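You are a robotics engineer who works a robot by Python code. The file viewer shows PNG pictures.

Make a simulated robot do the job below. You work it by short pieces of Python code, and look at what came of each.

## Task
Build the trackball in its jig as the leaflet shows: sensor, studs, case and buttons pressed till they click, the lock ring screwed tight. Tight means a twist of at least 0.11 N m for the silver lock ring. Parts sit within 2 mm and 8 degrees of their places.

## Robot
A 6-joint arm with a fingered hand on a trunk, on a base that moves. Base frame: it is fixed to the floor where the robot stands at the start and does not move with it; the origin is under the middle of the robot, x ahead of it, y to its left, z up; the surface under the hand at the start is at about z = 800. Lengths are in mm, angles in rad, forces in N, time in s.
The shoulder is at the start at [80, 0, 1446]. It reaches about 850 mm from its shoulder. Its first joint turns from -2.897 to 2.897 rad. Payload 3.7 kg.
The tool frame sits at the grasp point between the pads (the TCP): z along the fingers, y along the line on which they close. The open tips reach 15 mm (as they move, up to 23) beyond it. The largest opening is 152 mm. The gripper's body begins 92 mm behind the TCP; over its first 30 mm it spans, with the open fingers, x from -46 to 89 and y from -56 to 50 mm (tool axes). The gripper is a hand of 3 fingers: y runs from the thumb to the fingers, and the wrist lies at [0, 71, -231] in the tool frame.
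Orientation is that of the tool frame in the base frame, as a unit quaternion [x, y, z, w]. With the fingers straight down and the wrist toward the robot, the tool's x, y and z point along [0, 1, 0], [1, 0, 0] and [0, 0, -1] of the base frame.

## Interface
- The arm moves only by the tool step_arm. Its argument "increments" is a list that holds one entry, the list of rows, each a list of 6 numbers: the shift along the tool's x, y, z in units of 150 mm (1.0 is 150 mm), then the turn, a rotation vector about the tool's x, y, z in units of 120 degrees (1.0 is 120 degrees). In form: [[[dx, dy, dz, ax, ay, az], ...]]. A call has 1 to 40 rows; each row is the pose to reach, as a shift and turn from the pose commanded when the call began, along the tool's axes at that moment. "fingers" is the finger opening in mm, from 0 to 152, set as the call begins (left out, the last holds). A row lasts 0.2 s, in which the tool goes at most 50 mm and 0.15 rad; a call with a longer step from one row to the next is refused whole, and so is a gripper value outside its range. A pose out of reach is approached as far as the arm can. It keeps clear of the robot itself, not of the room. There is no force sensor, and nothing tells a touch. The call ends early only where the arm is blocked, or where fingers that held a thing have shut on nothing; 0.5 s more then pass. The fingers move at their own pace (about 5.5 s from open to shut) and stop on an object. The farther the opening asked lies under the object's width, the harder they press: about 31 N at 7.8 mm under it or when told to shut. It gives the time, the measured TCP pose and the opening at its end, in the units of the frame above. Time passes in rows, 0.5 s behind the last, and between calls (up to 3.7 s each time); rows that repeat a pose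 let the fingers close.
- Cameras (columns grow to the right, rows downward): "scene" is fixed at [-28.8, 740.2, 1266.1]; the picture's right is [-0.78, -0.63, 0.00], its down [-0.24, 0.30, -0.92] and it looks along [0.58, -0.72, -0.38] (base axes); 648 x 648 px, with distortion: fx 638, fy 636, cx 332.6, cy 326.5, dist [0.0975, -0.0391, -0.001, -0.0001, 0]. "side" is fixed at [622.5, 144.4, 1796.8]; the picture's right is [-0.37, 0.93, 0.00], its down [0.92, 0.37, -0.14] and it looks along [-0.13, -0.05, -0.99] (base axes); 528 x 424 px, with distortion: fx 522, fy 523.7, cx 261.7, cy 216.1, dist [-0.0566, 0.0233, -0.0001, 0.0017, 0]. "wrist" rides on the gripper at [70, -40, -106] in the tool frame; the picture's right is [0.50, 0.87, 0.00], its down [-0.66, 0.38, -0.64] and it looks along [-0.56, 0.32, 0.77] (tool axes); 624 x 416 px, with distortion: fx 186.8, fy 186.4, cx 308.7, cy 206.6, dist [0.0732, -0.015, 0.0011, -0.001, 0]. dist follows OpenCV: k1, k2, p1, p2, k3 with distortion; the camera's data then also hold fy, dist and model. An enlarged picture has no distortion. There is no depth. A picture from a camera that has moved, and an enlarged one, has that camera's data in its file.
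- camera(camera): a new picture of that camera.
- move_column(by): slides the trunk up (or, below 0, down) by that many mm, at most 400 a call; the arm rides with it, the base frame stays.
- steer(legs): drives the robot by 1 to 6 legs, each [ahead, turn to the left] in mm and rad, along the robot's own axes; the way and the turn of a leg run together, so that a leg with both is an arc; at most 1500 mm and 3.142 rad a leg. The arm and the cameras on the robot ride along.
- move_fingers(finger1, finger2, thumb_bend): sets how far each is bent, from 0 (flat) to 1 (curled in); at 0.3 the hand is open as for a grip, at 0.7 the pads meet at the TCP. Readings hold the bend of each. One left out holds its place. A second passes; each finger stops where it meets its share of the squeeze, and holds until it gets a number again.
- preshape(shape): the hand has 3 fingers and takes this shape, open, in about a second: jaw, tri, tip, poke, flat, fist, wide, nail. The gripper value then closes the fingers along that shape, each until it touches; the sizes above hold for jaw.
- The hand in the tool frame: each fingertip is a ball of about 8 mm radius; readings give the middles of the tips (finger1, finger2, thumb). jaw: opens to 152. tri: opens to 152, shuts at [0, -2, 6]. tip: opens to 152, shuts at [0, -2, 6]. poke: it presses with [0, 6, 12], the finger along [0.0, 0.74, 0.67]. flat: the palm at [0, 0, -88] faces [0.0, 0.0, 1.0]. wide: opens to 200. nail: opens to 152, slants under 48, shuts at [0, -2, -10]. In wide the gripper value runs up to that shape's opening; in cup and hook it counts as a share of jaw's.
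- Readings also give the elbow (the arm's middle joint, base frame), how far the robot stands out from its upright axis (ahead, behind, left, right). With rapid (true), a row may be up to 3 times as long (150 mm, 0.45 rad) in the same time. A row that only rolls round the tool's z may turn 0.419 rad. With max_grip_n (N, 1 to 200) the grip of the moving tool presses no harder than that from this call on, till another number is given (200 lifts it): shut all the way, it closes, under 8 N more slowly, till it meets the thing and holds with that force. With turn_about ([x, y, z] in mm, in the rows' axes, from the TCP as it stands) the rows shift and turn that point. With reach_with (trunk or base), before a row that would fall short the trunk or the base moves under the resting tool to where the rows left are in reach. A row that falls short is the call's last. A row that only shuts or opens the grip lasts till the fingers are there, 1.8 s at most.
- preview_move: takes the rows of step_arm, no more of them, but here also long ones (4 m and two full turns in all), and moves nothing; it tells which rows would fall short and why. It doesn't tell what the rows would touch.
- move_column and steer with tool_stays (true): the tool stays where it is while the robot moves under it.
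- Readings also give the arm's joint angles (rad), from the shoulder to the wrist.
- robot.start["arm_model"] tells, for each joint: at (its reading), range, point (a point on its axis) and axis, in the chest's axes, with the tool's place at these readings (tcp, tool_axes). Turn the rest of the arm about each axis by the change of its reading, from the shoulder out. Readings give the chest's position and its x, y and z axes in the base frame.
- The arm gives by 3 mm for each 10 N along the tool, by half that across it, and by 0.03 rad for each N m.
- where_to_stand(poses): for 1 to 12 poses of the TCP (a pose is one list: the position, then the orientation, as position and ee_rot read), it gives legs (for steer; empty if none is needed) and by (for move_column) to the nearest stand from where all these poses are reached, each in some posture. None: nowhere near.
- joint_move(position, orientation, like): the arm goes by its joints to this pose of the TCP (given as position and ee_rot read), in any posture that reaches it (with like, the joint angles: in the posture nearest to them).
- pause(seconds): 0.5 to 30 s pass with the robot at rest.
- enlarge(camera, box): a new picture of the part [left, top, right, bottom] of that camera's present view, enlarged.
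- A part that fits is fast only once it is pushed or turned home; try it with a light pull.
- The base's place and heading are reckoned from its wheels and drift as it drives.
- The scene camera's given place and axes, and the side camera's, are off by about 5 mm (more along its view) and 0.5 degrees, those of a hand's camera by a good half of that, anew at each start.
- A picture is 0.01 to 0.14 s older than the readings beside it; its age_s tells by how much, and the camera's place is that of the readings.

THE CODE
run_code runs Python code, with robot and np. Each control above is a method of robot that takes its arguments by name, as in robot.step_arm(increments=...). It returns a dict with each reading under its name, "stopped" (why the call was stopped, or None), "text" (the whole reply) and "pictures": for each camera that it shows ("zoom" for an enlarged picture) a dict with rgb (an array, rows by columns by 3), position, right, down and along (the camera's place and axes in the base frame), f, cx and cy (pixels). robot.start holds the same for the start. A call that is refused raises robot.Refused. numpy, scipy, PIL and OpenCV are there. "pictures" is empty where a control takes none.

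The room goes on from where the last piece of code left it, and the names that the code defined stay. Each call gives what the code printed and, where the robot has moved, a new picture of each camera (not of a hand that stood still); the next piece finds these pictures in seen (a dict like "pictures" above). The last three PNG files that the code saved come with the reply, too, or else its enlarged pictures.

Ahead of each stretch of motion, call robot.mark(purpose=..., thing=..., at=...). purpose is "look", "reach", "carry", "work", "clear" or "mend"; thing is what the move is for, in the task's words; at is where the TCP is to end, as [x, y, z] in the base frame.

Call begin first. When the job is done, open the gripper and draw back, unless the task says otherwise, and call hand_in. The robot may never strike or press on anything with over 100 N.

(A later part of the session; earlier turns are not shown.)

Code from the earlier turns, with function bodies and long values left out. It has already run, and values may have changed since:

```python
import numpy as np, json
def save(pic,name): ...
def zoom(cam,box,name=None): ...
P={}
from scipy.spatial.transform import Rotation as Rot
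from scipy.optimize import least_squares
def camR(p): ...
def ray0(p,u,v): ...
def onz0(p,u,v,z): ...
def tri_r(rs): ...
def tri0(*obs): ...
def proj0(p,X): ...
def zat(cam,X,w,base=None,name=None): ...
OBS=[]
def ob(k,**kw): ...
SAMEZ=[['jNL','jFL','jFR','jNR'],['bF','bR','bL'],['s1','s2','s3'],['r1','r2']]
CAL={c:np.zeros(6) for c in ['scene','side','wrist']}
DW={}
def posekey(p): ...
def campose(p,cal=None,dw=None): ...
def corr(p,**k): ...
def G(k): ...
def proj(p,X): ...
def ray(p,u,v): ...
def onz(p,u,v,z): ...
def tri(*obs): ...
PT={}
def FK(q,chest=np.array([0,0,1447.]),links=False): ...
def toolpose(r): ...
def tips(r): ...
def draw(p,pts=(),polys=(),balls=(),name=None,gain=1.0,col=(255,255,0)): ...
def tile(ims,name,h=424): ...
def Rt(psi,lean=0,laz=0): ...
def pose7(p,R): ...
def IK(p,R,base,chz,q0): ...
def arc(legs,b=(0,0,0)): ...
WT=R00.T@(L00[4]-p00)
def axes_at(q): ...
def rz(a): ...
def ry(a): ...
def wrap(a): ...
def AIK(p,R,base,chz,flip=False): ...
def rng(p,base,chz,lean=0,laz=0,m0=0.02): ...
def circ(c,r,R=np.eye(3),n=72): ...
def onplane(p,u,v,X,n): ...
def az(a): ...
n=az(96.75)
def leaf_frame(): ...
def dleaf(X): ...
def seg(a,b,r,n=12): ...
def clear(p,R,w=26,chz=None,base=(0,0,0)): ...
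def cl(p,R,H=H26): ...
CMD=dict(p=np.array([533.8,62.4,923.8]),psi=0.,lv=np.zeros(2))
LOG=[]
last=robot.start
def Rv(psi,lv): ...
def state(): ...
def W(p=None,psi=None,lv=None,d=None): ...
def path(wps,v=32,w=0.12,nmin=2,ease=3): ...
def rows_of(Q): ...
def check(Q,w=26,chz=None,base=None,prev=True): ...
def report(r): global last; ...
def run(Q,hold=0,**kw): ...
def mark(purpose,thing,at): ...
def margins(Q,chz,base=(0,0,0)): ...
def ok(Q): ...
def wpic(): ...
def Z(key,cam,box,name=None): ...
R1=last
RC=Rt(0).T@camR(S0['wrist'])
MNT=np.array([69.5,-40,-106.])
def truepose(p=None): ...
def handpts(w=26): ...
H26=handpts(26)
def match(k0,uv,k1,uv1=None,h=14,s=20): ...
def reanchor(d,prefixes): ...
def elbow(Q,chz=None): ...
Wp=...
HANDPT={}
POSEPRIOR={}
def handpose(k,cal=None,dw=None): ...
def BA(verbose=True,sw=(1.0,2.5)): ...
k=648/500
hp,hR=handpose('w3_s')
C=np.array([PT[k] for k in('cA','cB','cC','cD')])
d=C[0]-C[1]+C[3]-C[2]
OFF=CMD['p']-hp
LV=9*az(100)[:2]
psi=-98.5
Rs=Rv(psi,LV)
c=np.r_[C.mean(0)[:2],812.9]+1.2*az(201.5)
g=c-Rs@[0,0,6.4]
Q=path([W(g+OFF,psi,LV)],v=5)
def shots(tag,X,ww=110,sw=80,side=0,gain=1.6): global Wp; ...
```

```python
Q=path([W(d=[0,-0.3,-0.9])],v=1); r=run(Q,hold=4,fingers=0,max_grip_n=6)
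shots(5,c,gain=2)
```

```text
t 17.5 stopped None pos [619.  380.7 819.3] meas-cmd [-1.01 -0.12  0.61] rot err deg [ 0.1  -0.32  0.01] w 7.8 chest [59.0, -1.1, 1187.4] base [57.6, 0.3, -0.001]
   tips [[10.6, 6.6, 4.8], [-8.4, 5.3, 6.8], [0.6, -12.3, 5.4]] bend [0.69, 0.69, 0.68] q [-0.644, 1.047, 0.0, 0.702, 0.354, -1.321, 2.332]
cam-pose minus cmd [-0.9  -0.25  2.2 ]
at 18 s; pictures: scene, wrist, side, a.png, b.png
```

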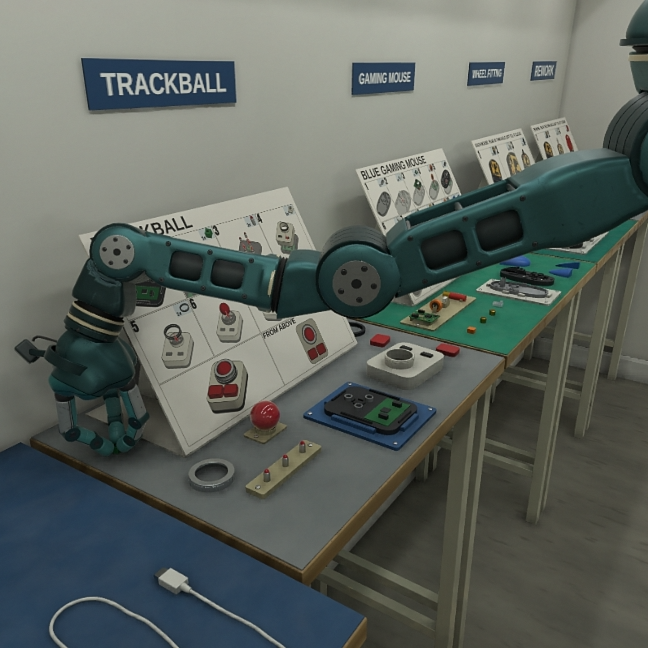

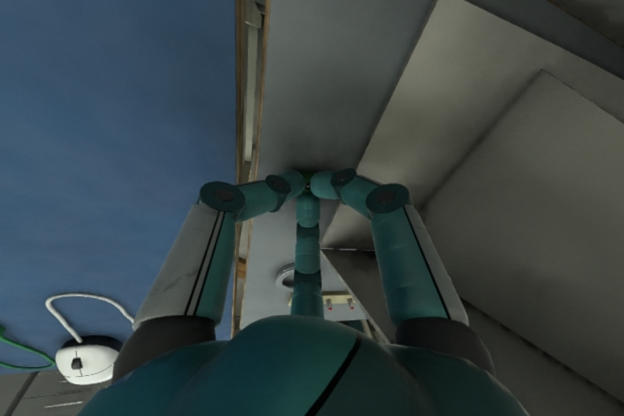

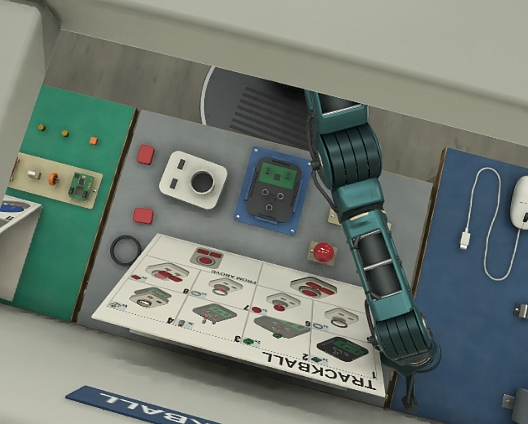

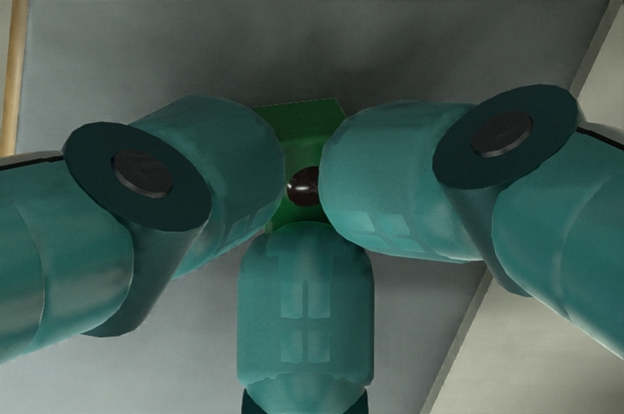

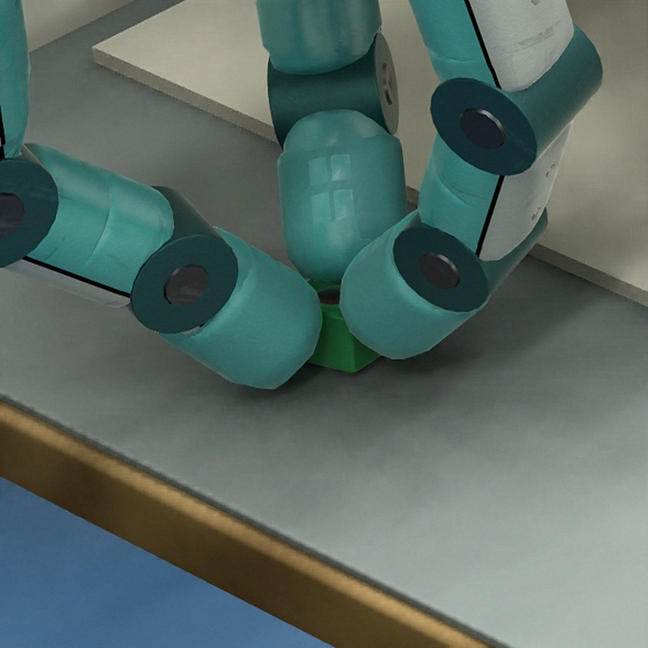

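```python
Z('w5_st','wrist',[285,265,389,335],'a.png')
print(proj('w5_st',np.array([PT[k] for k in('s1','s2','r1')])))
ob('w4_s',lens=(305,179),cA=(351,129,1.5),cB=(348,218,1.5),cC=(262,226,1.5),cD=(259,134,1.5),cDb=(252,98,2))
r4=LOG[-2][1]; POSEPRIOR['w4_s']=[(np.array(r4['position']),1.2),(LOG[-2][0][:3]-OFF,1.0)]
ob('sc4_s',h4f1=(343,217,3),h4th=(226,362,4))
for j,nm in ((0,'f1'),(2,'th')): HANDPT[f'h4{nm}']=('w4_s',np.array(r4['fingertips'][j]),0.5)
BA(False); a,b=handpose('w4_s'); T=a+np.array(r4['fingertips'])@b.T; print(a,T,PT['cD'],PT['cDb'])
P['sc5_z']=zat('scene',c,44); tile([draw('sc4_s',T,balls=[(t,8) for t in T],gain=2.2),draw('sc5_z',[PT[k] for k in('cA','cB','cC','cD','cDb')],gain=2.4)],'b.png',648)
```

```text
[[401.87 252.27]
 [272.26 260.  ]
 [445.11 204.16]]
[619.02 380.55 819.05] [[633.66 368.64 815.37]
 [602.12 373.91 814.01]
 [621.2  397.25 810.56]] [625.46 387.73 810.64] [625.47 387.62 801.71]
at 18 s; pictures: a.png, b.png
```

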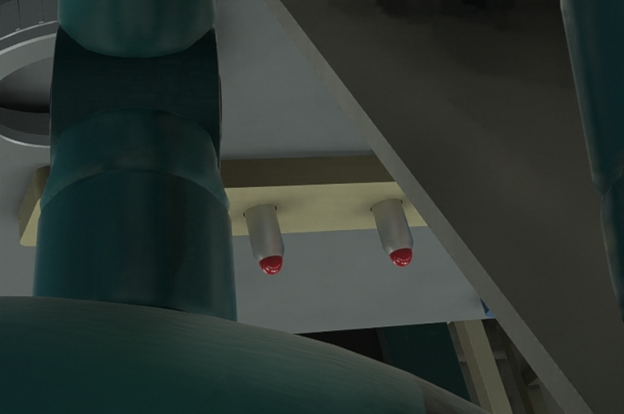

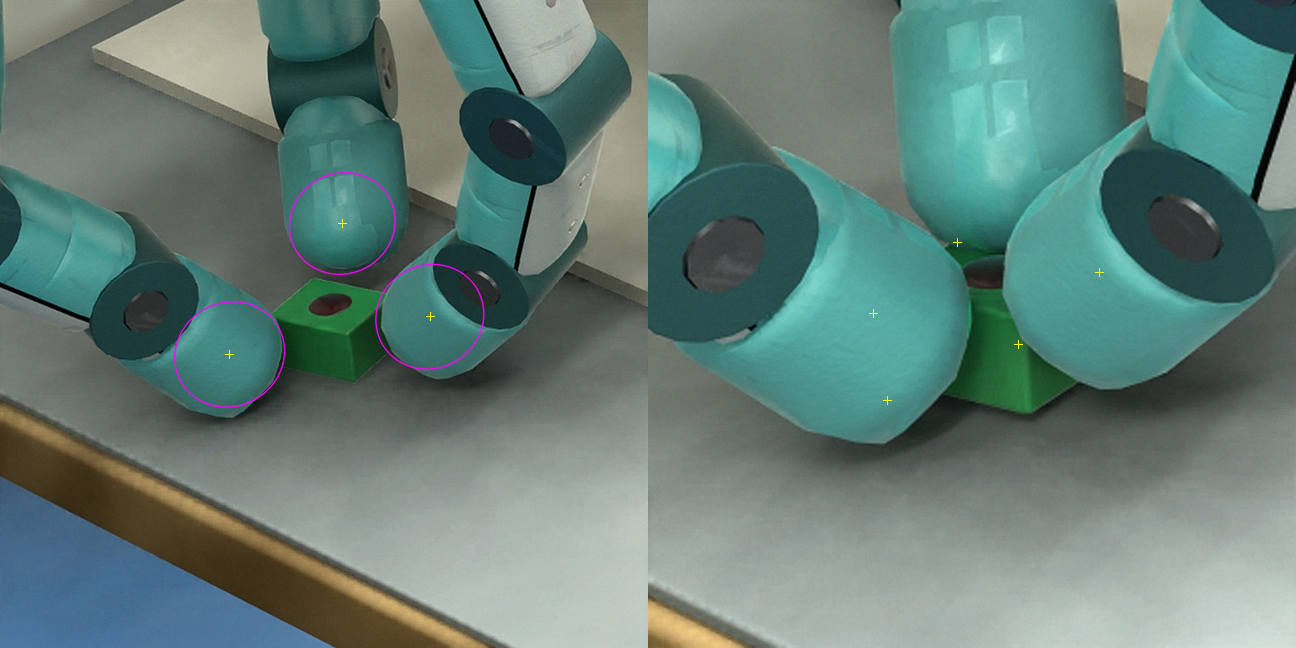

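```python
ob('w5_st',s1=(401,256),s2=(271,264))
w_=W(d=18*az(100)); mark('mend','sensor',w_); Q=path([w_],v=3.5); r=run(Q)
c=c+18*az(100); shots(6,c,gain=2)
```

```text
t 19.4 stopped None pos [617.1 395.9 821.6] meas-cmd [ 0.21 -2.64  2.91] rot err deg [-0.14 -0.42 -0.1 ] w 7.5 chest [58.2, -1.1, 1186.4] base [57.6, 0.3, -0.001]
   tips [[9.7, 5.4, 5.3], [-6.1, 4.1, 3.8], [-0.2, -9.0, 5.0]] bend [0.68, 0.71, 0.68] q [-0.668, 1.112, 0.0, 0.559, 0.347, -1.241, 2.33]
cam-pose minus cmd [ 2.69 -3.51  3.01]
at 19 s; pictures: scene, wrist, side, a.png, b.png
```

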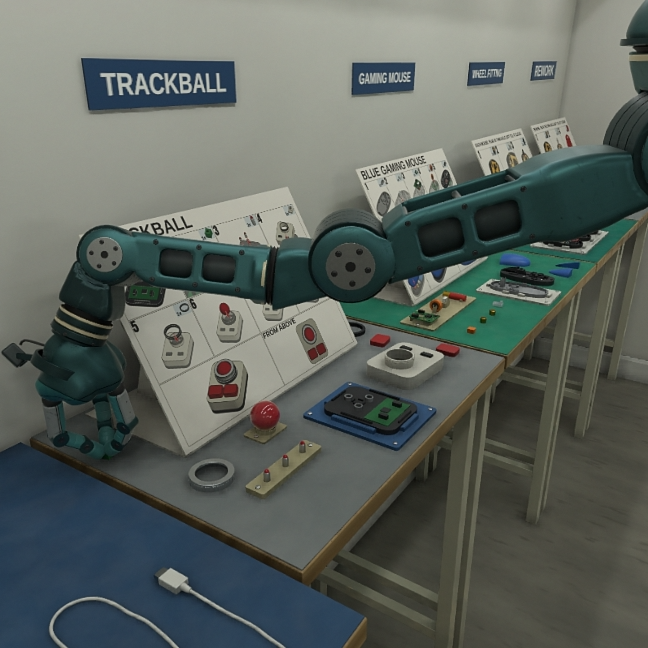

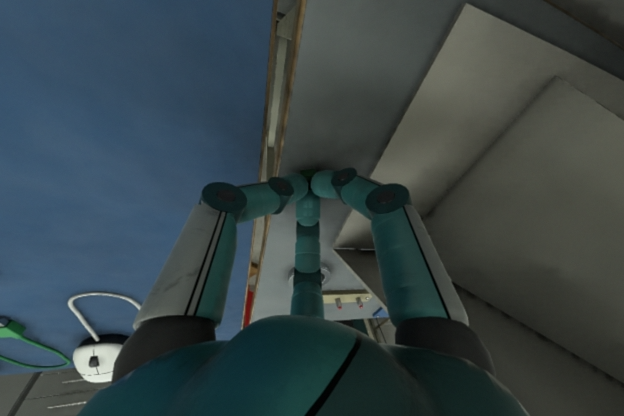

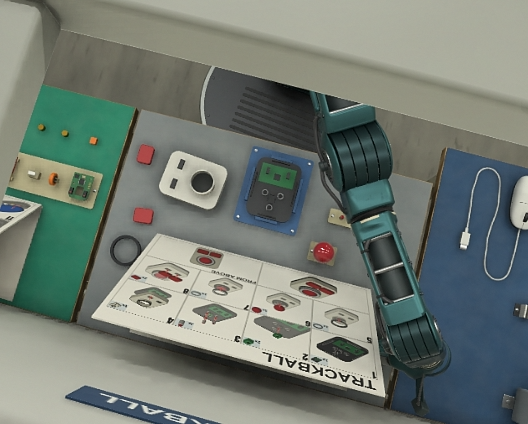

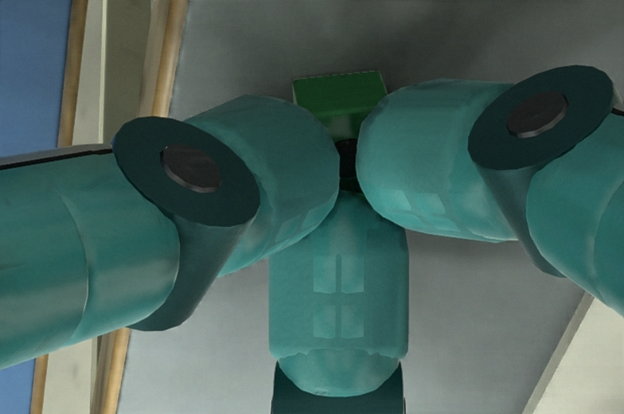

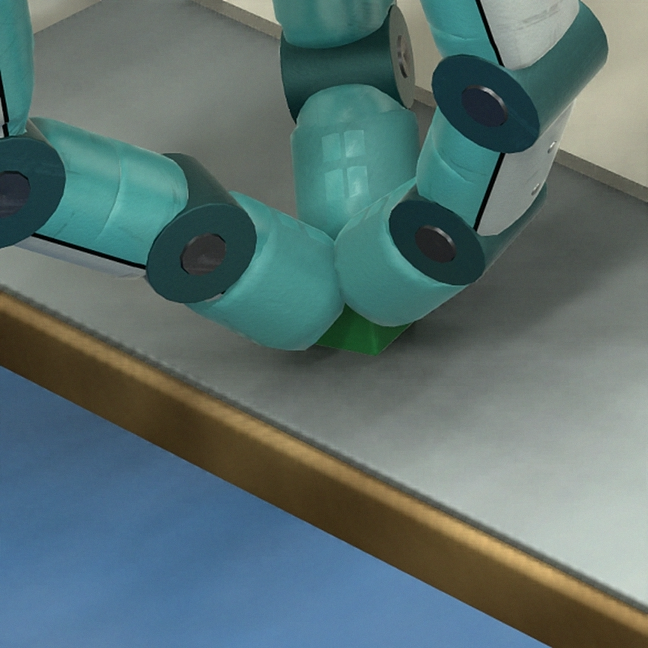

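```python
ZT=801.75
a=onz('sc6_s',375,355,ZT); b=onz('sc4_s',352,381,ZT); print(a,b,a-b,a@n,b@n)
print('edge',onz('sc6_s',3,283,ZT)@n,onz('sc6_s',646,627,ZT)@n,'side plane',PT['lbl']@n)
e1=onz('w6_s',293,80,ZT);e2=onz('w6_s',379,70,ZT); d=e1-e2; print(e1,e2,np.degrees(np.arctan2(d[1],d[0]))-90)
d=onz('sc6_s',322,346,ZT)-a; print(np.degrees(np.arctan2(d[1],d[0]))); d=a-onz('sc6_s',412,324,ZT); print(np.degrees(np.arctan2(d[1],d[0]))-90)
```

```text
[612.2  395.16 801.75] [612.69 382.33 801.75] [-0.5  12.83  0.  ] 320.46350335002097 307.66686848823286
edge 340.04095007476985 343.59489535463615 side plane 267.2846821510407
[626.84 400.84 801.75] [631.53 390.14 801.75] 23.66276876871332
25.548766988417206
19.86648596826565
at 19 s; pictures: none, as the robot has not moved
```

```python
LV=5*az(100)[:2]; psi=-96.5; Rs=Rv(psi,LV); hov=np.array([620.5,397,842.])
print(cl(hov,Rs,handpts(152)),cl(hov,Rs,handpts(90)))
s0=W(d=[1.5,-3.2,3]); Q=np.vstack([W(d=[0.8,-2,1]),s0,s0+[0,0,2.5,0,0,0]]+[s0+(W(hov+OFF,psi,LV)-s0)*t for t in (0.35,0.65,0.88,1)])
mark('mend','sensor',hov); r=run(Q,fingers=20)
shots(7,[620,393,808],gain=2)
```

```text
(np.float64(12.284594472956659), array([  8.,  45., -92.])) (np.float64(12.284594472956659), array([  8.,  45., -92.]))
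t 21.2 stopped None pos [619.  396.9 841. ] meas-cmd [-2.12 -0.94 -1.37] rot err deg [ 0.05 -0.01 -0.16] w 20.6 chest [59.5, 0.4, 1186.3] base [57.6, 0.3, -0.001]
   tips [[16.8, 9.5, 6.5], [-15.8, 9.2, 5.5], [0.0, -19.9, 6.4]] bend [0.64, 0.65, 0.65] q [-0.637, 1.089, 0.0, 0.682, 0.433, -1.33, 2.306]
cam-pose minus cmd [-0.25 -0.72 -0.58]
at 21 s; pictures: scene, wrist, side, a.png, b.png
```

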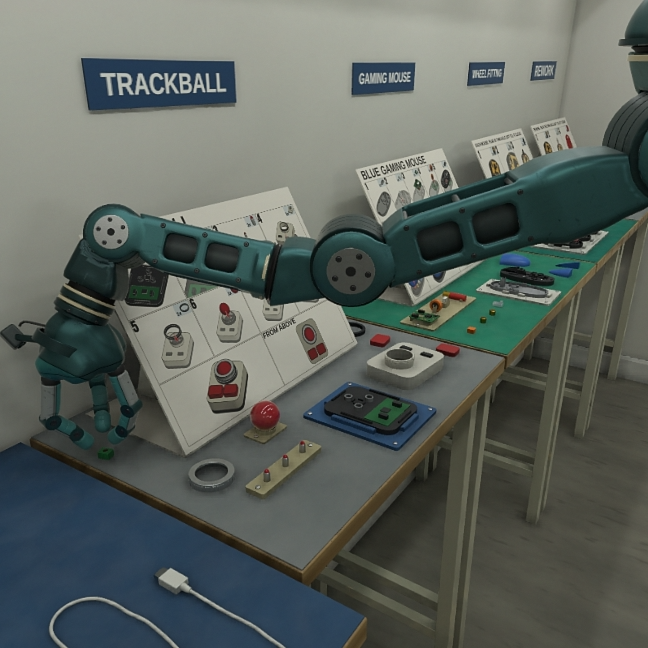

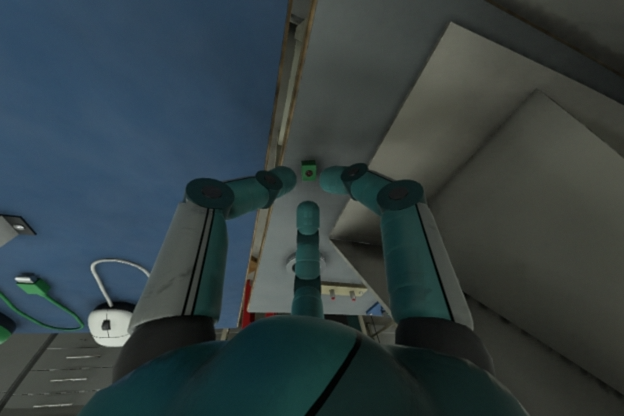

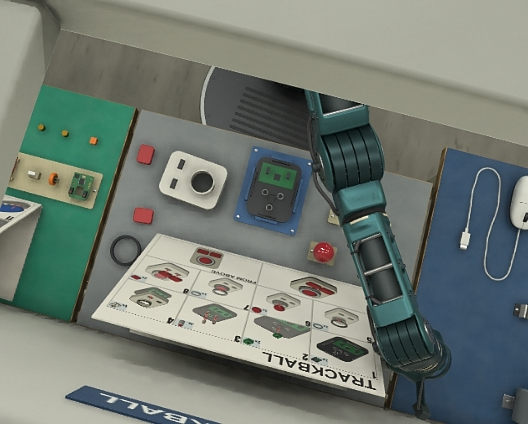

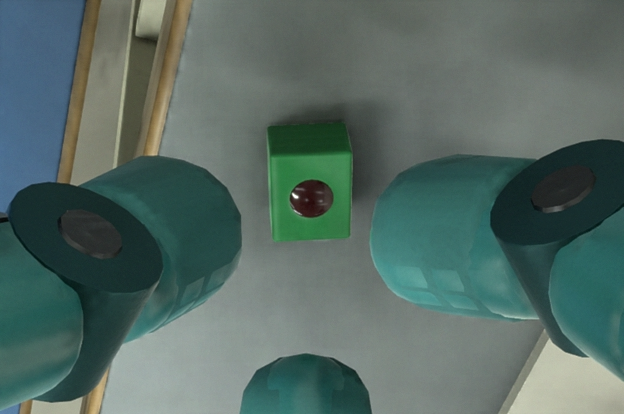

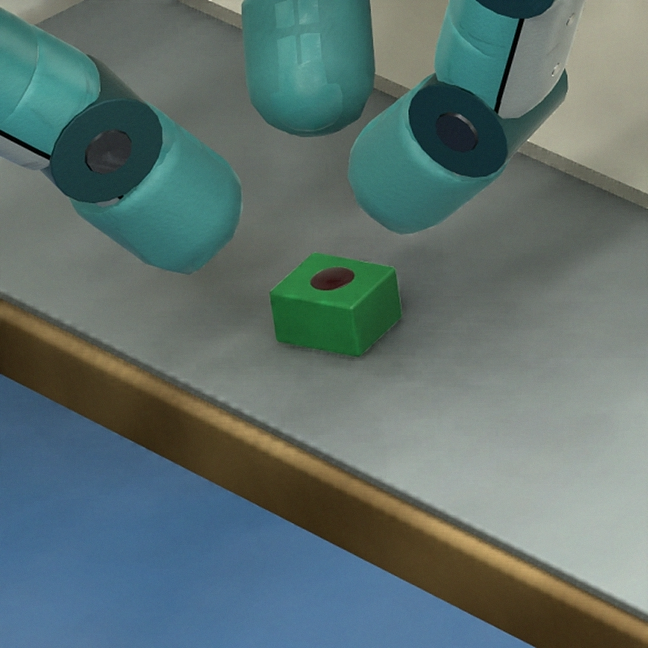

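```python
r7=last
r=robot.preshape(shape='nail'); report(r)
Q=np.array([W(d=[0,0,-6*t]) for t in np.linspace(0,1,24)[1:]**2]); r=run(Q,fingers=24,max_grip_n=20)
shots(8,[620,393,818],ww=150,sw=100,gain=2)
```

```text
t 22.1 stopped None pos [620.6 396.2 843. ] meas-cmd [-0.52 -1.64  0.63] rot err deg [ 0.05 -0.01 -0.16] w 144.0 chest [59.4, 0.4, 1186.4] base [57.6, 0.3, -0.001]
   tips [[72.2, 41.0, 7.2], [-71.0, 40.4, 7.1], [0.0, -83.8, 7.2]] bend [0.31, 0.31, 0.32] q [-0.637, 1.093, 0.0, 0.677, 0.433, -1.328, 2.304]
t 28.9 stopped None pos [621.3 397.8 835.5] meas-cmd [ 0.18 -0.04 -0.87] rot err deg [ 0.05 -0.01 -0.16] w 23.6 chest [59.5, 0.4, 1186.4] base [57.6, 0.3, -0.001]
   tips [[16.8, 8.7, -9.7], [-18.5, 9.9, -10.2], [-0.6, -19.6, -10.1]] bend [0.7, 0.7, 0.56] q [-0.637, 1.094, 0.0, 0.651, 0.435, -1.306, 2.293]
cam-pose minus cmd [ 0.4  -0.87  1.01]
at 29 s; pictures: scene, wrist, side, a.png, b.png
```

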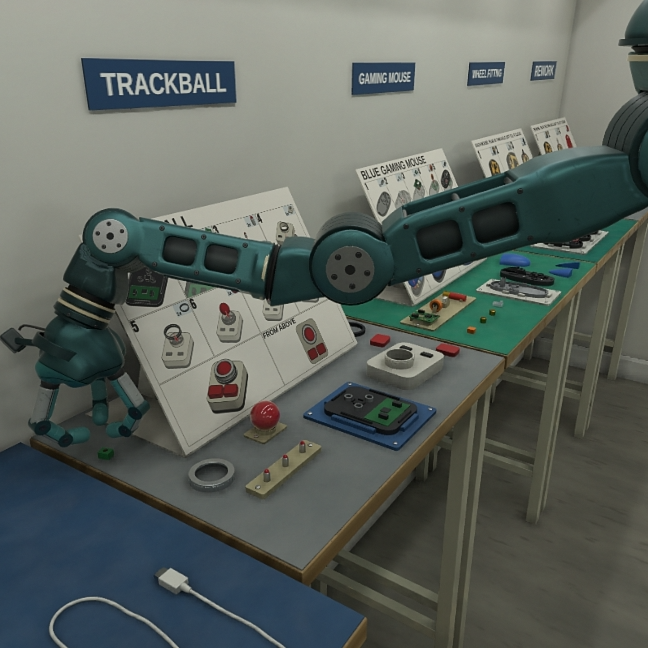

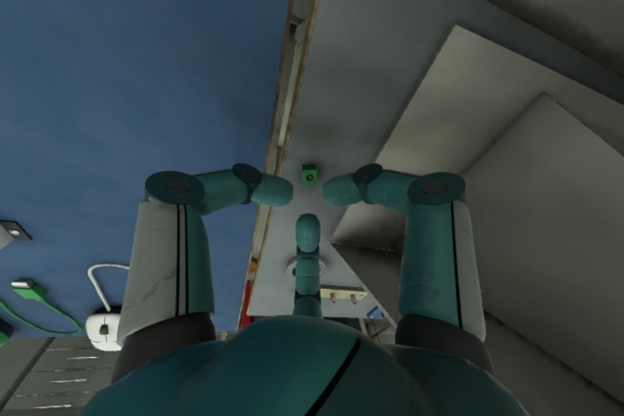

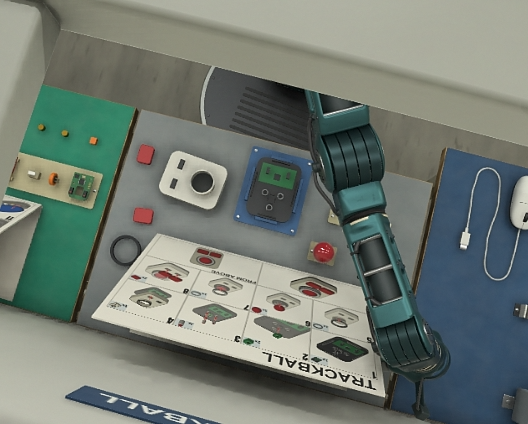

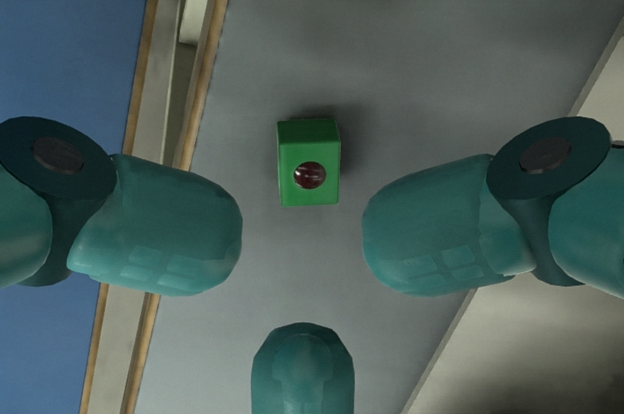

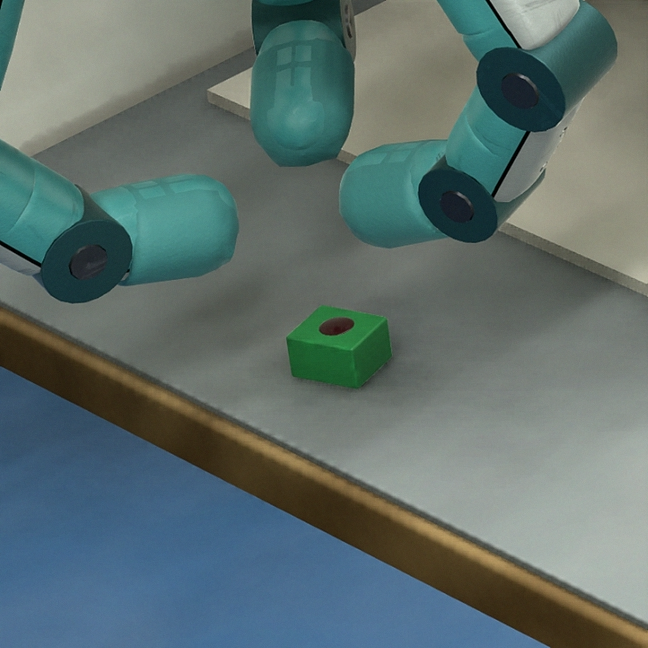

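```python
ob('w8_s',lens2=(310,175),dA=(340,142,1.5),dB=(338,204,1.5),dC=(282,207,1.5),dD=(280,144,1.5),dDb=(277,122,2))
ob('w7_s',lens2=(311,198),dA=(352,152,1.5),dB=(350,238,1.5),dC=(273,241,1.5),dD=(270,155,1.5),dDb=(267,126,2))
ob('sc7_s',lens2=(332,279),dA=(314,254,1.5),dB=(395,267,1.5),dC=(353,307,1.5),dD=(271,292,1.5),dDb=(277,341,2))
SAMEZ[-1]+=['dA','dB','dC','dD']
POSEPRIOR['w7_s']=[(np.array(r7['position']),1.2),(hov,1.0)]; POSEPRIOR['w8_s']=[(np.array(last['position']),1.2),(CMD['p']-OFF,1.0)]
BA(False); hp,hR=handpose('w8_s'); print(CMD['p']-hp,OFF)
C=np.array([PT[k] for k in('dA','dB','dC','dD')]); d=C[0]-C[1]+C[3]-C[2]; print(C.mean(0),np.degrees(np.arctan2(d[1],d[0])),C.mean(0)@n-PT['lbl']@n,PT['dDb'])
P['sc8_h']=zat('scene',hp+[0,0,150],200)
ax=np.array([0,np.sin(np.radians(40)),-np.cos(np.radians(40))]); Rn=np.c_[[1,0,0],np.cross(ax,[1,0,0]),ax]
polys=[circ(WT-ax*s,40,Rn)@hR.T+hp for s in (0,30,60,80,100)]+[circ([0,0,z],50)@hR.T+hp for z in (-100,)]
draw('sc8_h',polys=polys,name='a.png',gain=2)
def handpts_nail(rn=40):
    H=[]
    for z in np.linspace(-92,-120,8): H+=[np.r_[q,4] for q in circ([0,0,z],46)]
    for a in (30,150,270):
        d=az(a); k=[d*39+[0,0,-95],d*61+[0,0,-43],d*46+[0,0,-10],d*20+[0,0,-10]]
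        for i in range(3): H+=seg(k[i],k[i+1],11)
        H+=[np.r_[k[1],14],np.r_[k[2],13]]
    H+=seg([70,-40,-110],[78,-45,-120],16,3)+seg([70,-40,-118],[25,-15,-125],9)
    H+=seg(WT-ax*125,WT,rn,25)+[np.r_[WT,48]]
    return np.array(H)
for rn in (40,34):
  HN=handpts_nail(rn)
  for lean in (0,2,3,4,5):
    print(rn,lean,[ (la,)+tuple(np.round(x,1) for x in cl(np.r_[C.mean(0)[:2],812]+Rt(-96.5,lean,la)@[0,0,10],Rt(-96.5,lean,la),HN)) for la in (100,130)])
print('blue edge',tri_r([ray('w8_s',145,3),ray('w7_s',97,3)]))
```

```text
[ 0.12  0.51 -0.04] [0.62 0.84 0.37]
[620.79 393.13 810.69] 23.82590661260865 50.111921612498634 [625.08 401.42 801.82]
40 0 [(100, np.float64(-11.1), array([  -0.,   34., -187.])), (130, np.float64(-11.1), array([  -0.,   34., -187.]))]
40 2 [(100, np.float64(-6.5), array([  -0.,   34., -187.])), (130, np.float64(-5.3), array([  -0.,   34., -187.]))]
40 3 [(100, np.float64(-4.1), array([  -0.,   37., -191.])), (130, np.float64(-2.4), array([  -0.,   34., -187.]))]
40 4 [(100, np.float64(-1.7), array([  -0.,   37., -191.])), (130, np.float64(0.5), array([  -0.,   34., -187.]))]
40 5 [(100, np.float64(0.8), array([  -0.,   37., -191.])), (130, np.float64(3.4), array([  -0.,   34., -187.]))]
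34 0 [(100, np.float64(-5.1), array([  -0.,   34., -187.])), (130, np.float64(-5.1), array([  -0.,   34., -187.]))]
34 2 [(100, np.float64(-0.5), array([  -0.,   34., -187.])), (130, np.float64(0.7), array([  -0.,   34., -187.]))]
34 3 [(100, np.float64(1.9), array([  -0.,   37., -191.])), (130, np.float64(3.6), array([  -0.,   34., -187.]))]
34 4 [(100, np.float64(4.3), array([  -0.,   37., -191.])), (130, np.float64(6.5), array([  -0.,   34., -187.]))]
34 5 [(100, np.float64(6.8), array([  -0.,   37., -191.])), (130, np.float64(8.4), array([   4.,   46., -112.]))]
blue edge (array([ 762.41,  443.74, 1121.27]), array([0.7, 0.7]))
at 29 s; pictures: a.png
```

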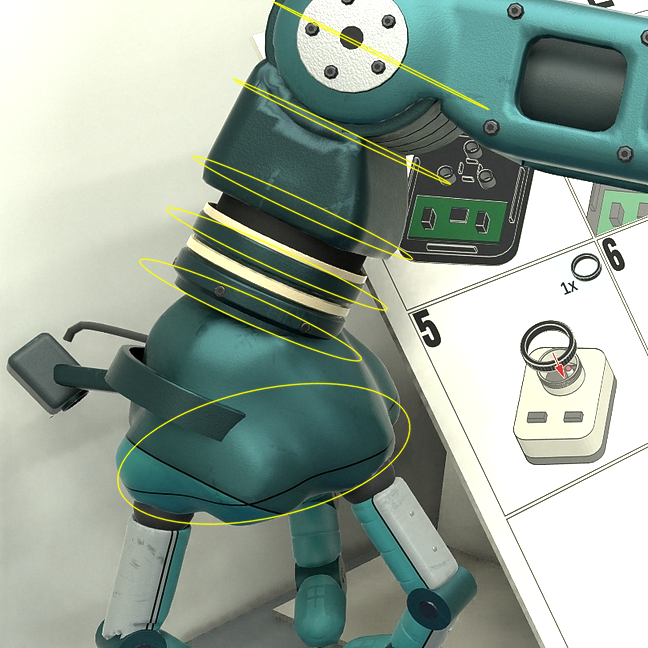

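```python
print(tri(('sc_legs',181,584),('si_base',505,201)),tri(('sc_legs',48,489),('si_base',485,256)))
HN=handpts_nail(39)
for lean in (5,5.5,6,7):
    print(lean,[ (la,)+tuple(np.round(x,1) for x in cl(np.r_[C.mean(0)[:2],813]+Rt(-96.2,lean,la)@[0,0,10],Rt(-96.2,lean,la),HN)) for la in (130,143,155)])
for nm,a,sg,pic,uvs in (('thumb',270,-1,'sc8_s',[(88,262)]),('f2',150,1,'sc8_s',[(457,206),(520,90)]),('thumb',270,1,'w8_s',[(58,153)]),('f1',30,-1,'w8_s',[(546,153)])):
    t=hR@az(a+90)
    for uv in uvs:
        X=(onplane(pic,*uv,hp+t*sg*10,t)-hp)@hR; print(nm,round(X@az(a),1),round(X[2],1))
T=hp+np.array(last['fingertips'])@hR.T
P['sc8_t']=zat('scene',T.mean(0)+[5,8,0],70); draw('sc8_t',T,balls=[(t,8) for t in T],name='a.png',gain=2.3); draw('w8_s',T,balls=[(t,8) for t in T],name='b.png',gain=2);
```

```text
(array([223.  , 381.38, 799.38]), array([0.27, 0.27])) (array([301.83, 379.84, 802.59]), array([0.24, 0.24]))
5 [(130, np.float64(4.6), array([  -0.,   34., -187.])), (143, np.float64(4.5), array([  -0.,   31., -183.])), (155, np.float64(3.8), array([  -0.,   31., -183.]))]
5.5 [(130, np.float64(6.1), array([  -0.,   34., -187.])), (143, np.float64(5.9), array([  -0.,   31., -183.])), (155, np.float64(5.1), array([  -0.,   27., -179.]))]
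6 [(130, np.float64(7.5), array([  -0.,   34., -187.])), (143, np.float64(7.3), array([  -0.,   31., -183.])), (155, np.float64(6.1), array([   8.,   45., -116.]))]
7 [(130, np.float64(10.4), array([  -0.,   34., -187.])), (143, np.float64(9.0), array([   4.,   46., -108.])), (155, np.float64(6.9), array([   8.,   45., -112.]))]
thumb 41.9 -18.5
f2 44.1 -18.7
f2 62.8 -47.5
thumb 41.5 -19.1
f1 42.1 -19.5
at 29 s; pictures: a.png, b.png
```

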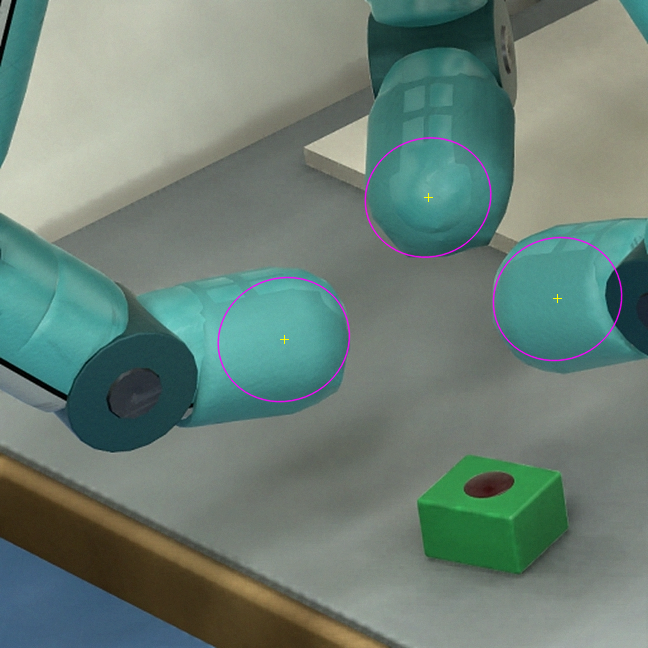

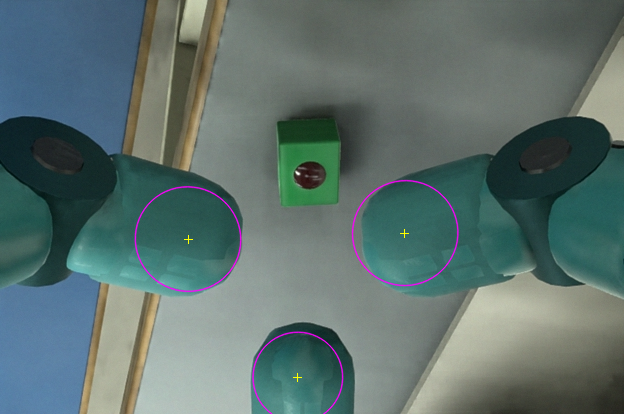

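```python
OFF=np.array([0.35,0.65,0.15]); psi=-96.2; LV=5.5*az(135)[:2]; Rs=Rv(psi,LV)
c=np.r_[C.mean(0)[:2],810.9]+1.3*az(203.8); g=c+Rs@[0,0,10]
Q=path([W(g+OFF+[0,0.5,14],psi,LV),W(g+OFF,psi,LV)],v=7); print([round(cl(q[:3],Rv(q[3],q[4:]),HN)[0],1) for q in Q])
mark('mend','sensor',g); r=run(Q,hold=1); r9=r
shots(9,c,gain=2,sw=60)
```

```text
[np.float64(12.7), np.float64(11.3), np.float64(9.6), np.float64(8.5), np.float64(8.3), np.float64(8.3), np.float64(6.8), np.float64(6.1)]
t 30.8 stopped None pos [618.6 392.2 801.1] meas-cmd [-2.03 -0.38  0.  ] rot err deg [ 0.24  0.06 -0.22] w 23.6 chest [59.5, 0.4, 1186.4] base [57.6, 0.3, -0.001]
   tips [[16.8, 8.7, -9.7], [-18.5, 9.9, -10.2], [-0.6, -19.6, -10.1]] bend [0.7, 0.7, 0.56] q [-0.635, 0.979, 0.0, 0.756, 0.436, -1.253, 2.253]
cam-pose minus cmd [-0.27 -0.47 -0.15]
at 31 s; pictures: scene, wrist, side, a.png, b.png
```

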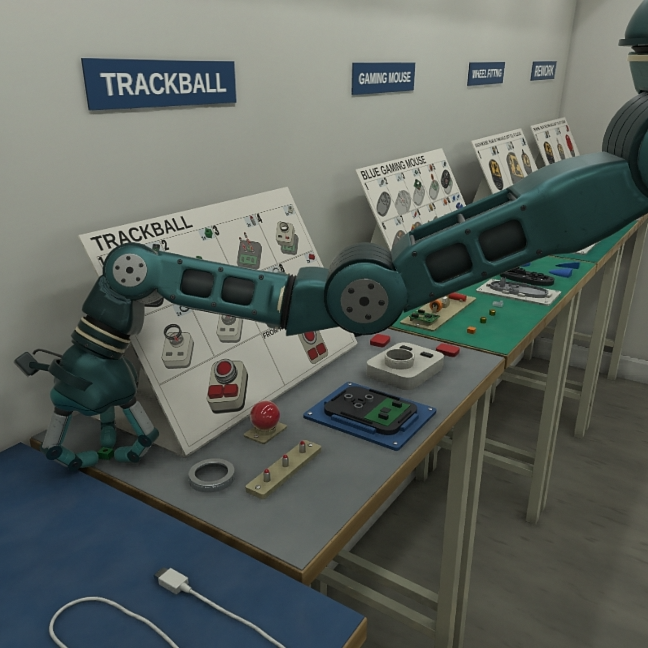

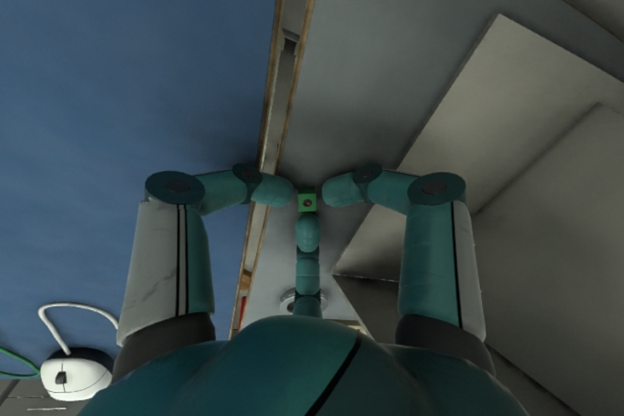

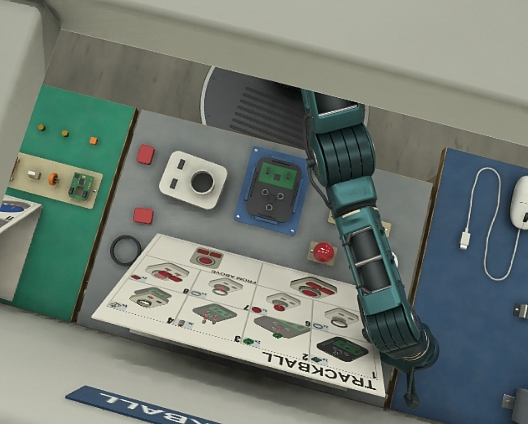

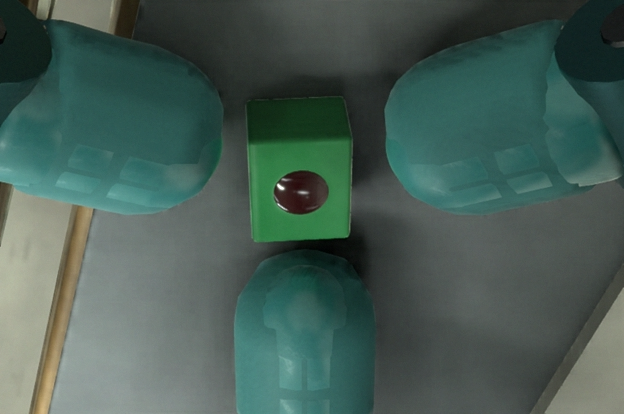

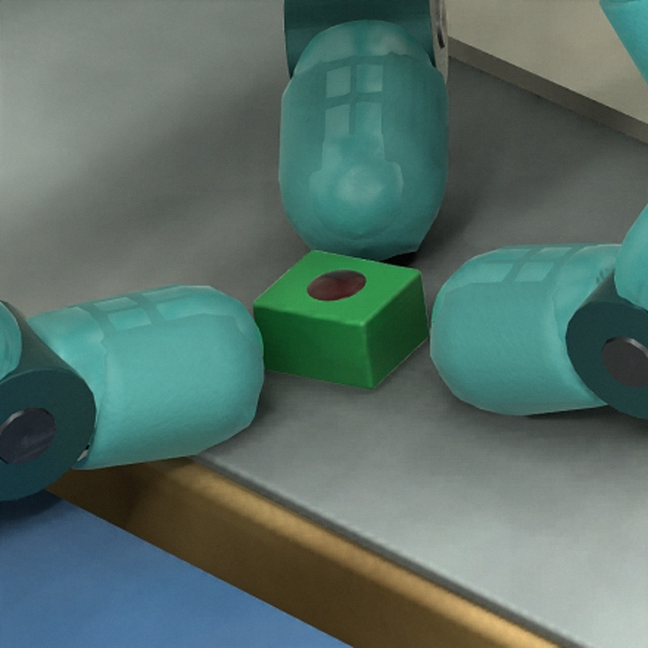

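```python
ob('w9_s',lens2=(301,192),dA=(352,138,1.5),dB=(349,237,1.5),dC=(254,241,1.5),dD=(249,141,1.5),dDb=(247,100,2))
POSEPRIOR['w9_s']=[(np.array(last['position']),1.2),(CMD['p']-OFF,1.0)]
Q=path([W(d=[0,0,-0.6])],v=1); r=run(Q,hold=4,fingers=0,max_grip_n=4)
shots(10,c,gain=2,sw=60)
```

```text
t 33.1 stopped None pos [618.5 392.5 801.2] meas-cmd [-2.13 -0.08  0.7 ] rot err deg [ 0.34 -0.05  0.01] w 11.8 chest [59.2, 0.2, 1186.4] base [57.6, 0.3, -0.001]
   tips [[12.8, 7.2, -9.2], [-10.1, 4.8, -10.5], [0.4, -15.2, -9.6]] bend [0.72, 0.74, 0.58] q [-0.635, 0.979, 0.0, 0.756, 0.436, -1.251, 2.253]
cam-pose minus cmd [-0.47 -0.21  0.53]
at 33 s; pictures: scene, wrist, side, a.png, b.png
```

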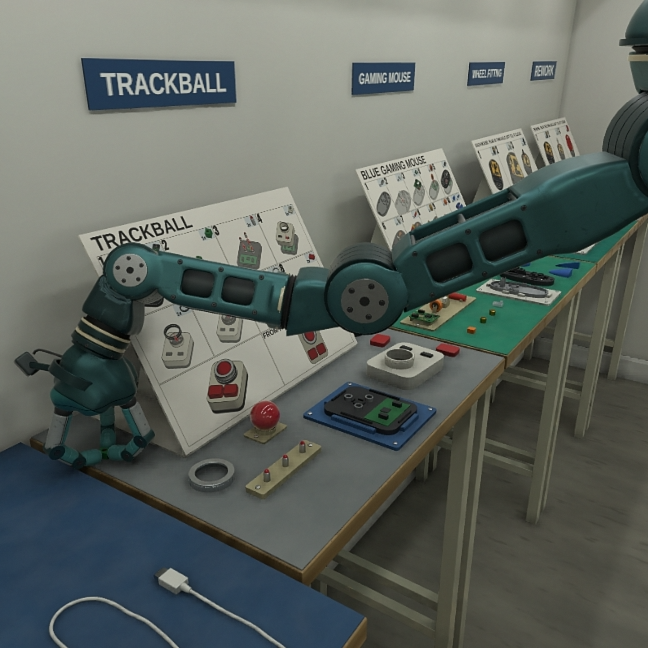

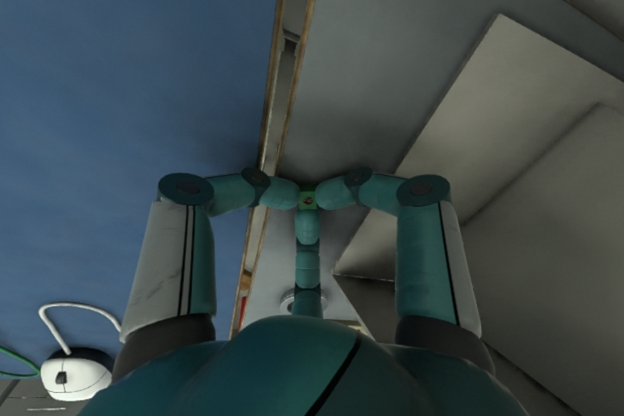

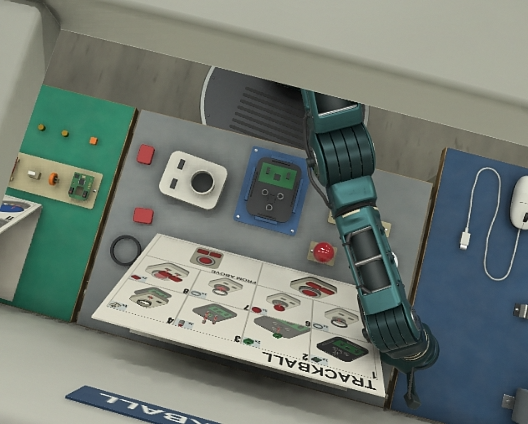

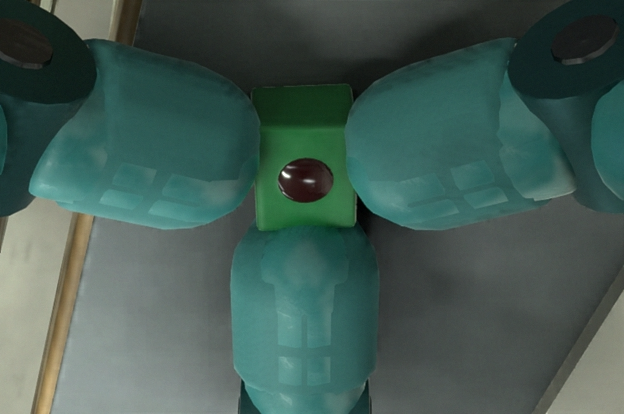

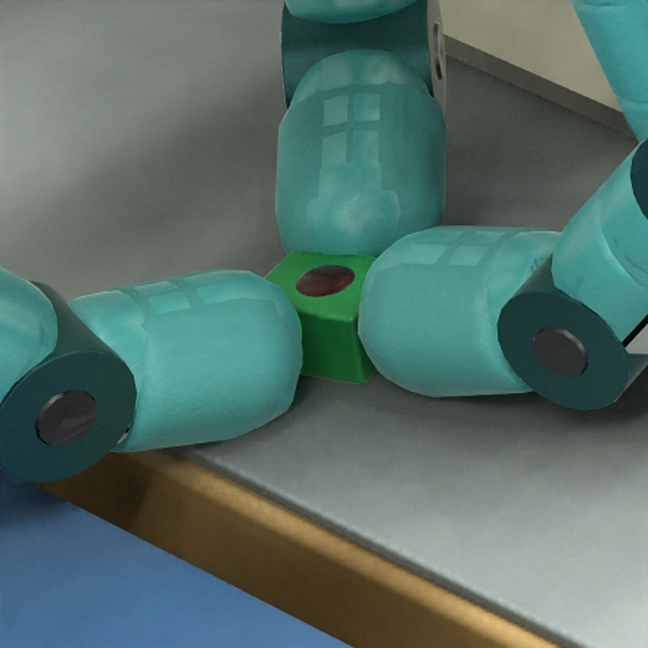

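```python
r10=last
w_=W(d=[-0.3,2,24]); mark('carry','sensor',[450,97,815]); Q=path([w_],v=7); r=run(Q)
shots(11,c+[0,2,24],gain=2,sw=60)
```

```text
t 34.8 stopped None pos [618.5 394.1 822.5] meas-cmd [-1.83 -0.48 -2.  ] rot err deg [ 0.23 -0.05 -0.11] w 11.2 chest [59.4, 0.4, 1186.4] base [57.6, 0.3, -0.001]
   tips [[12.8, 7.2, -9.2], [-10.1, 4.8, -10.5], [0.4, -15.2, -9.6]] bend [0.72, 0.74, 0.59] q [-0.639, 0.991, 0.0, 0.819, 0.426, -1.319, 2.29]
cam-pose minus cmd [0.28 1.74 0.6 ]
at 35 s; pictures: scene, wrist, side, a.png, b.png
```

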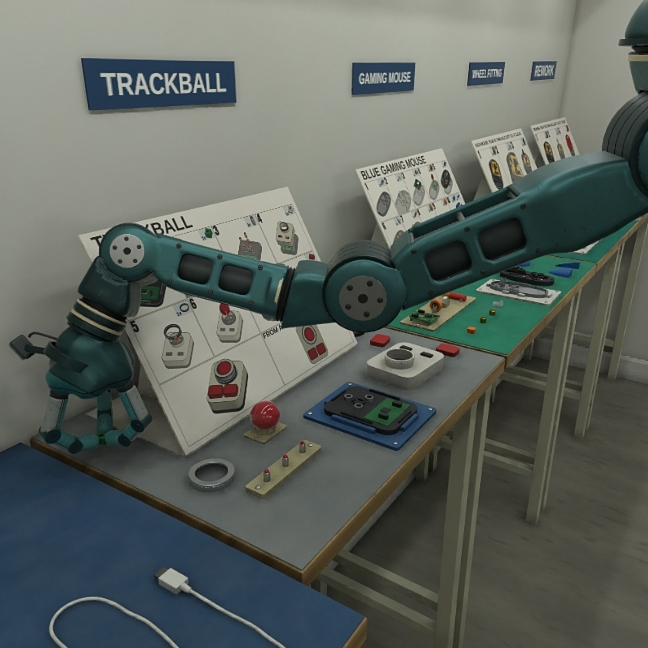

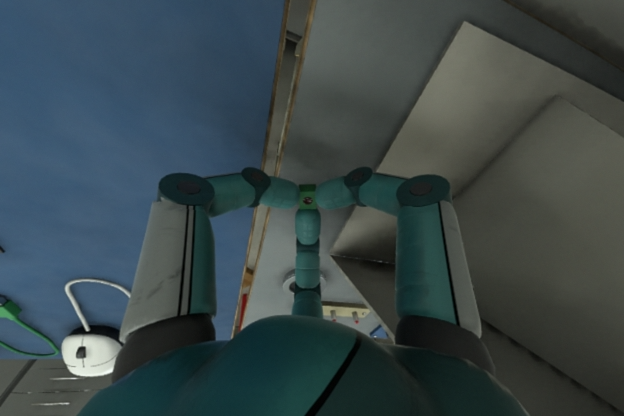

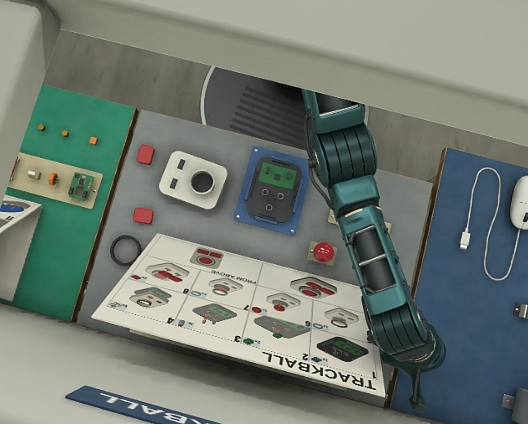

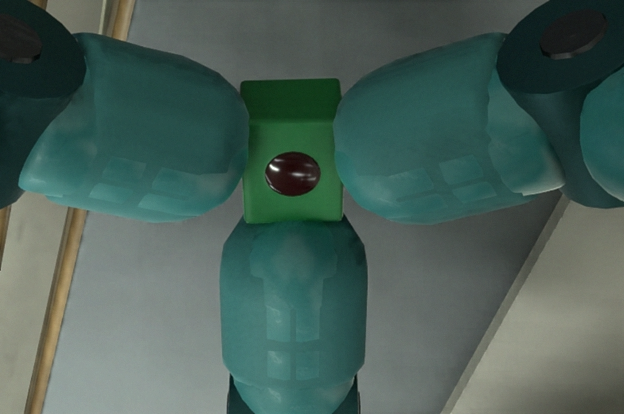

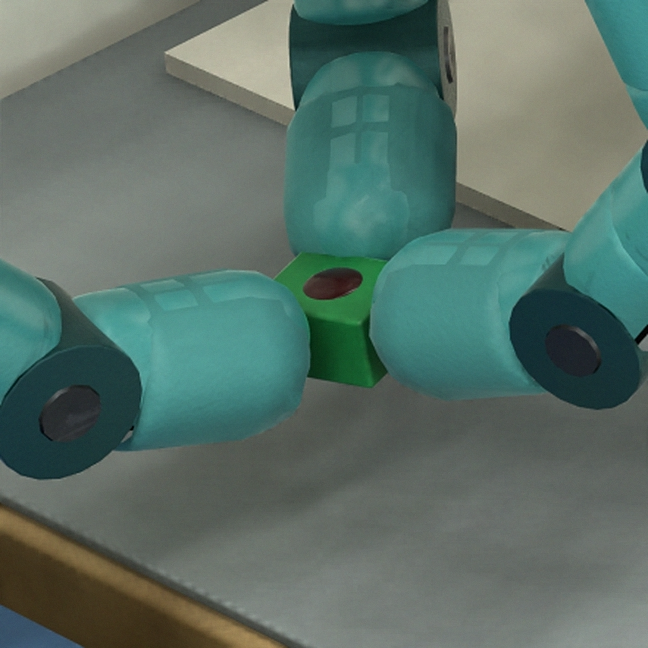

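```python
BA(False)
a_=az(6.75); NP=PT['lbl']@n
def AN(al,no,z): return al*a_+(no+NP)*n+[0,0,z]
print(CMD['p']@a_,CMD['p']@n-NP)
Q1=path([W(AN(625,57,835),-88,11*az(105)[:2]),W(AN(560,57,845),-88,11*az(105)[:2]),W(AN(505,35,855),-96,7*az(115)[:2])],v=16,w=0.06)
print([round(cl(q[:3],Rv(q[3],q[4:]),HN)[0]) for q in Q1], margins(Q1,1186,(58,0,0)).min(), elbow(Q1)[-1])
seat=np.mean([PT[k] for k in('bF','bL','bR')],0); d=PT['jFL']-PT['jNL']+PT['jFR']-PT['jNR']; YAW=np.degrees(np.arctan2(d[1],d[0])); print(seat,YAW)
```

```text
662.4104996021038 51.5900772648302
[10, 13, 18, 24, 31, 24, 19, 18, 21, 25, 31, 40, 48, 52] 0.18008719119078478 [298.63 164.9  932.23]
[450.57  97.04 820.38] 6.7559089202562586
at 35 s; pictures: none, as the robot has not moved
```

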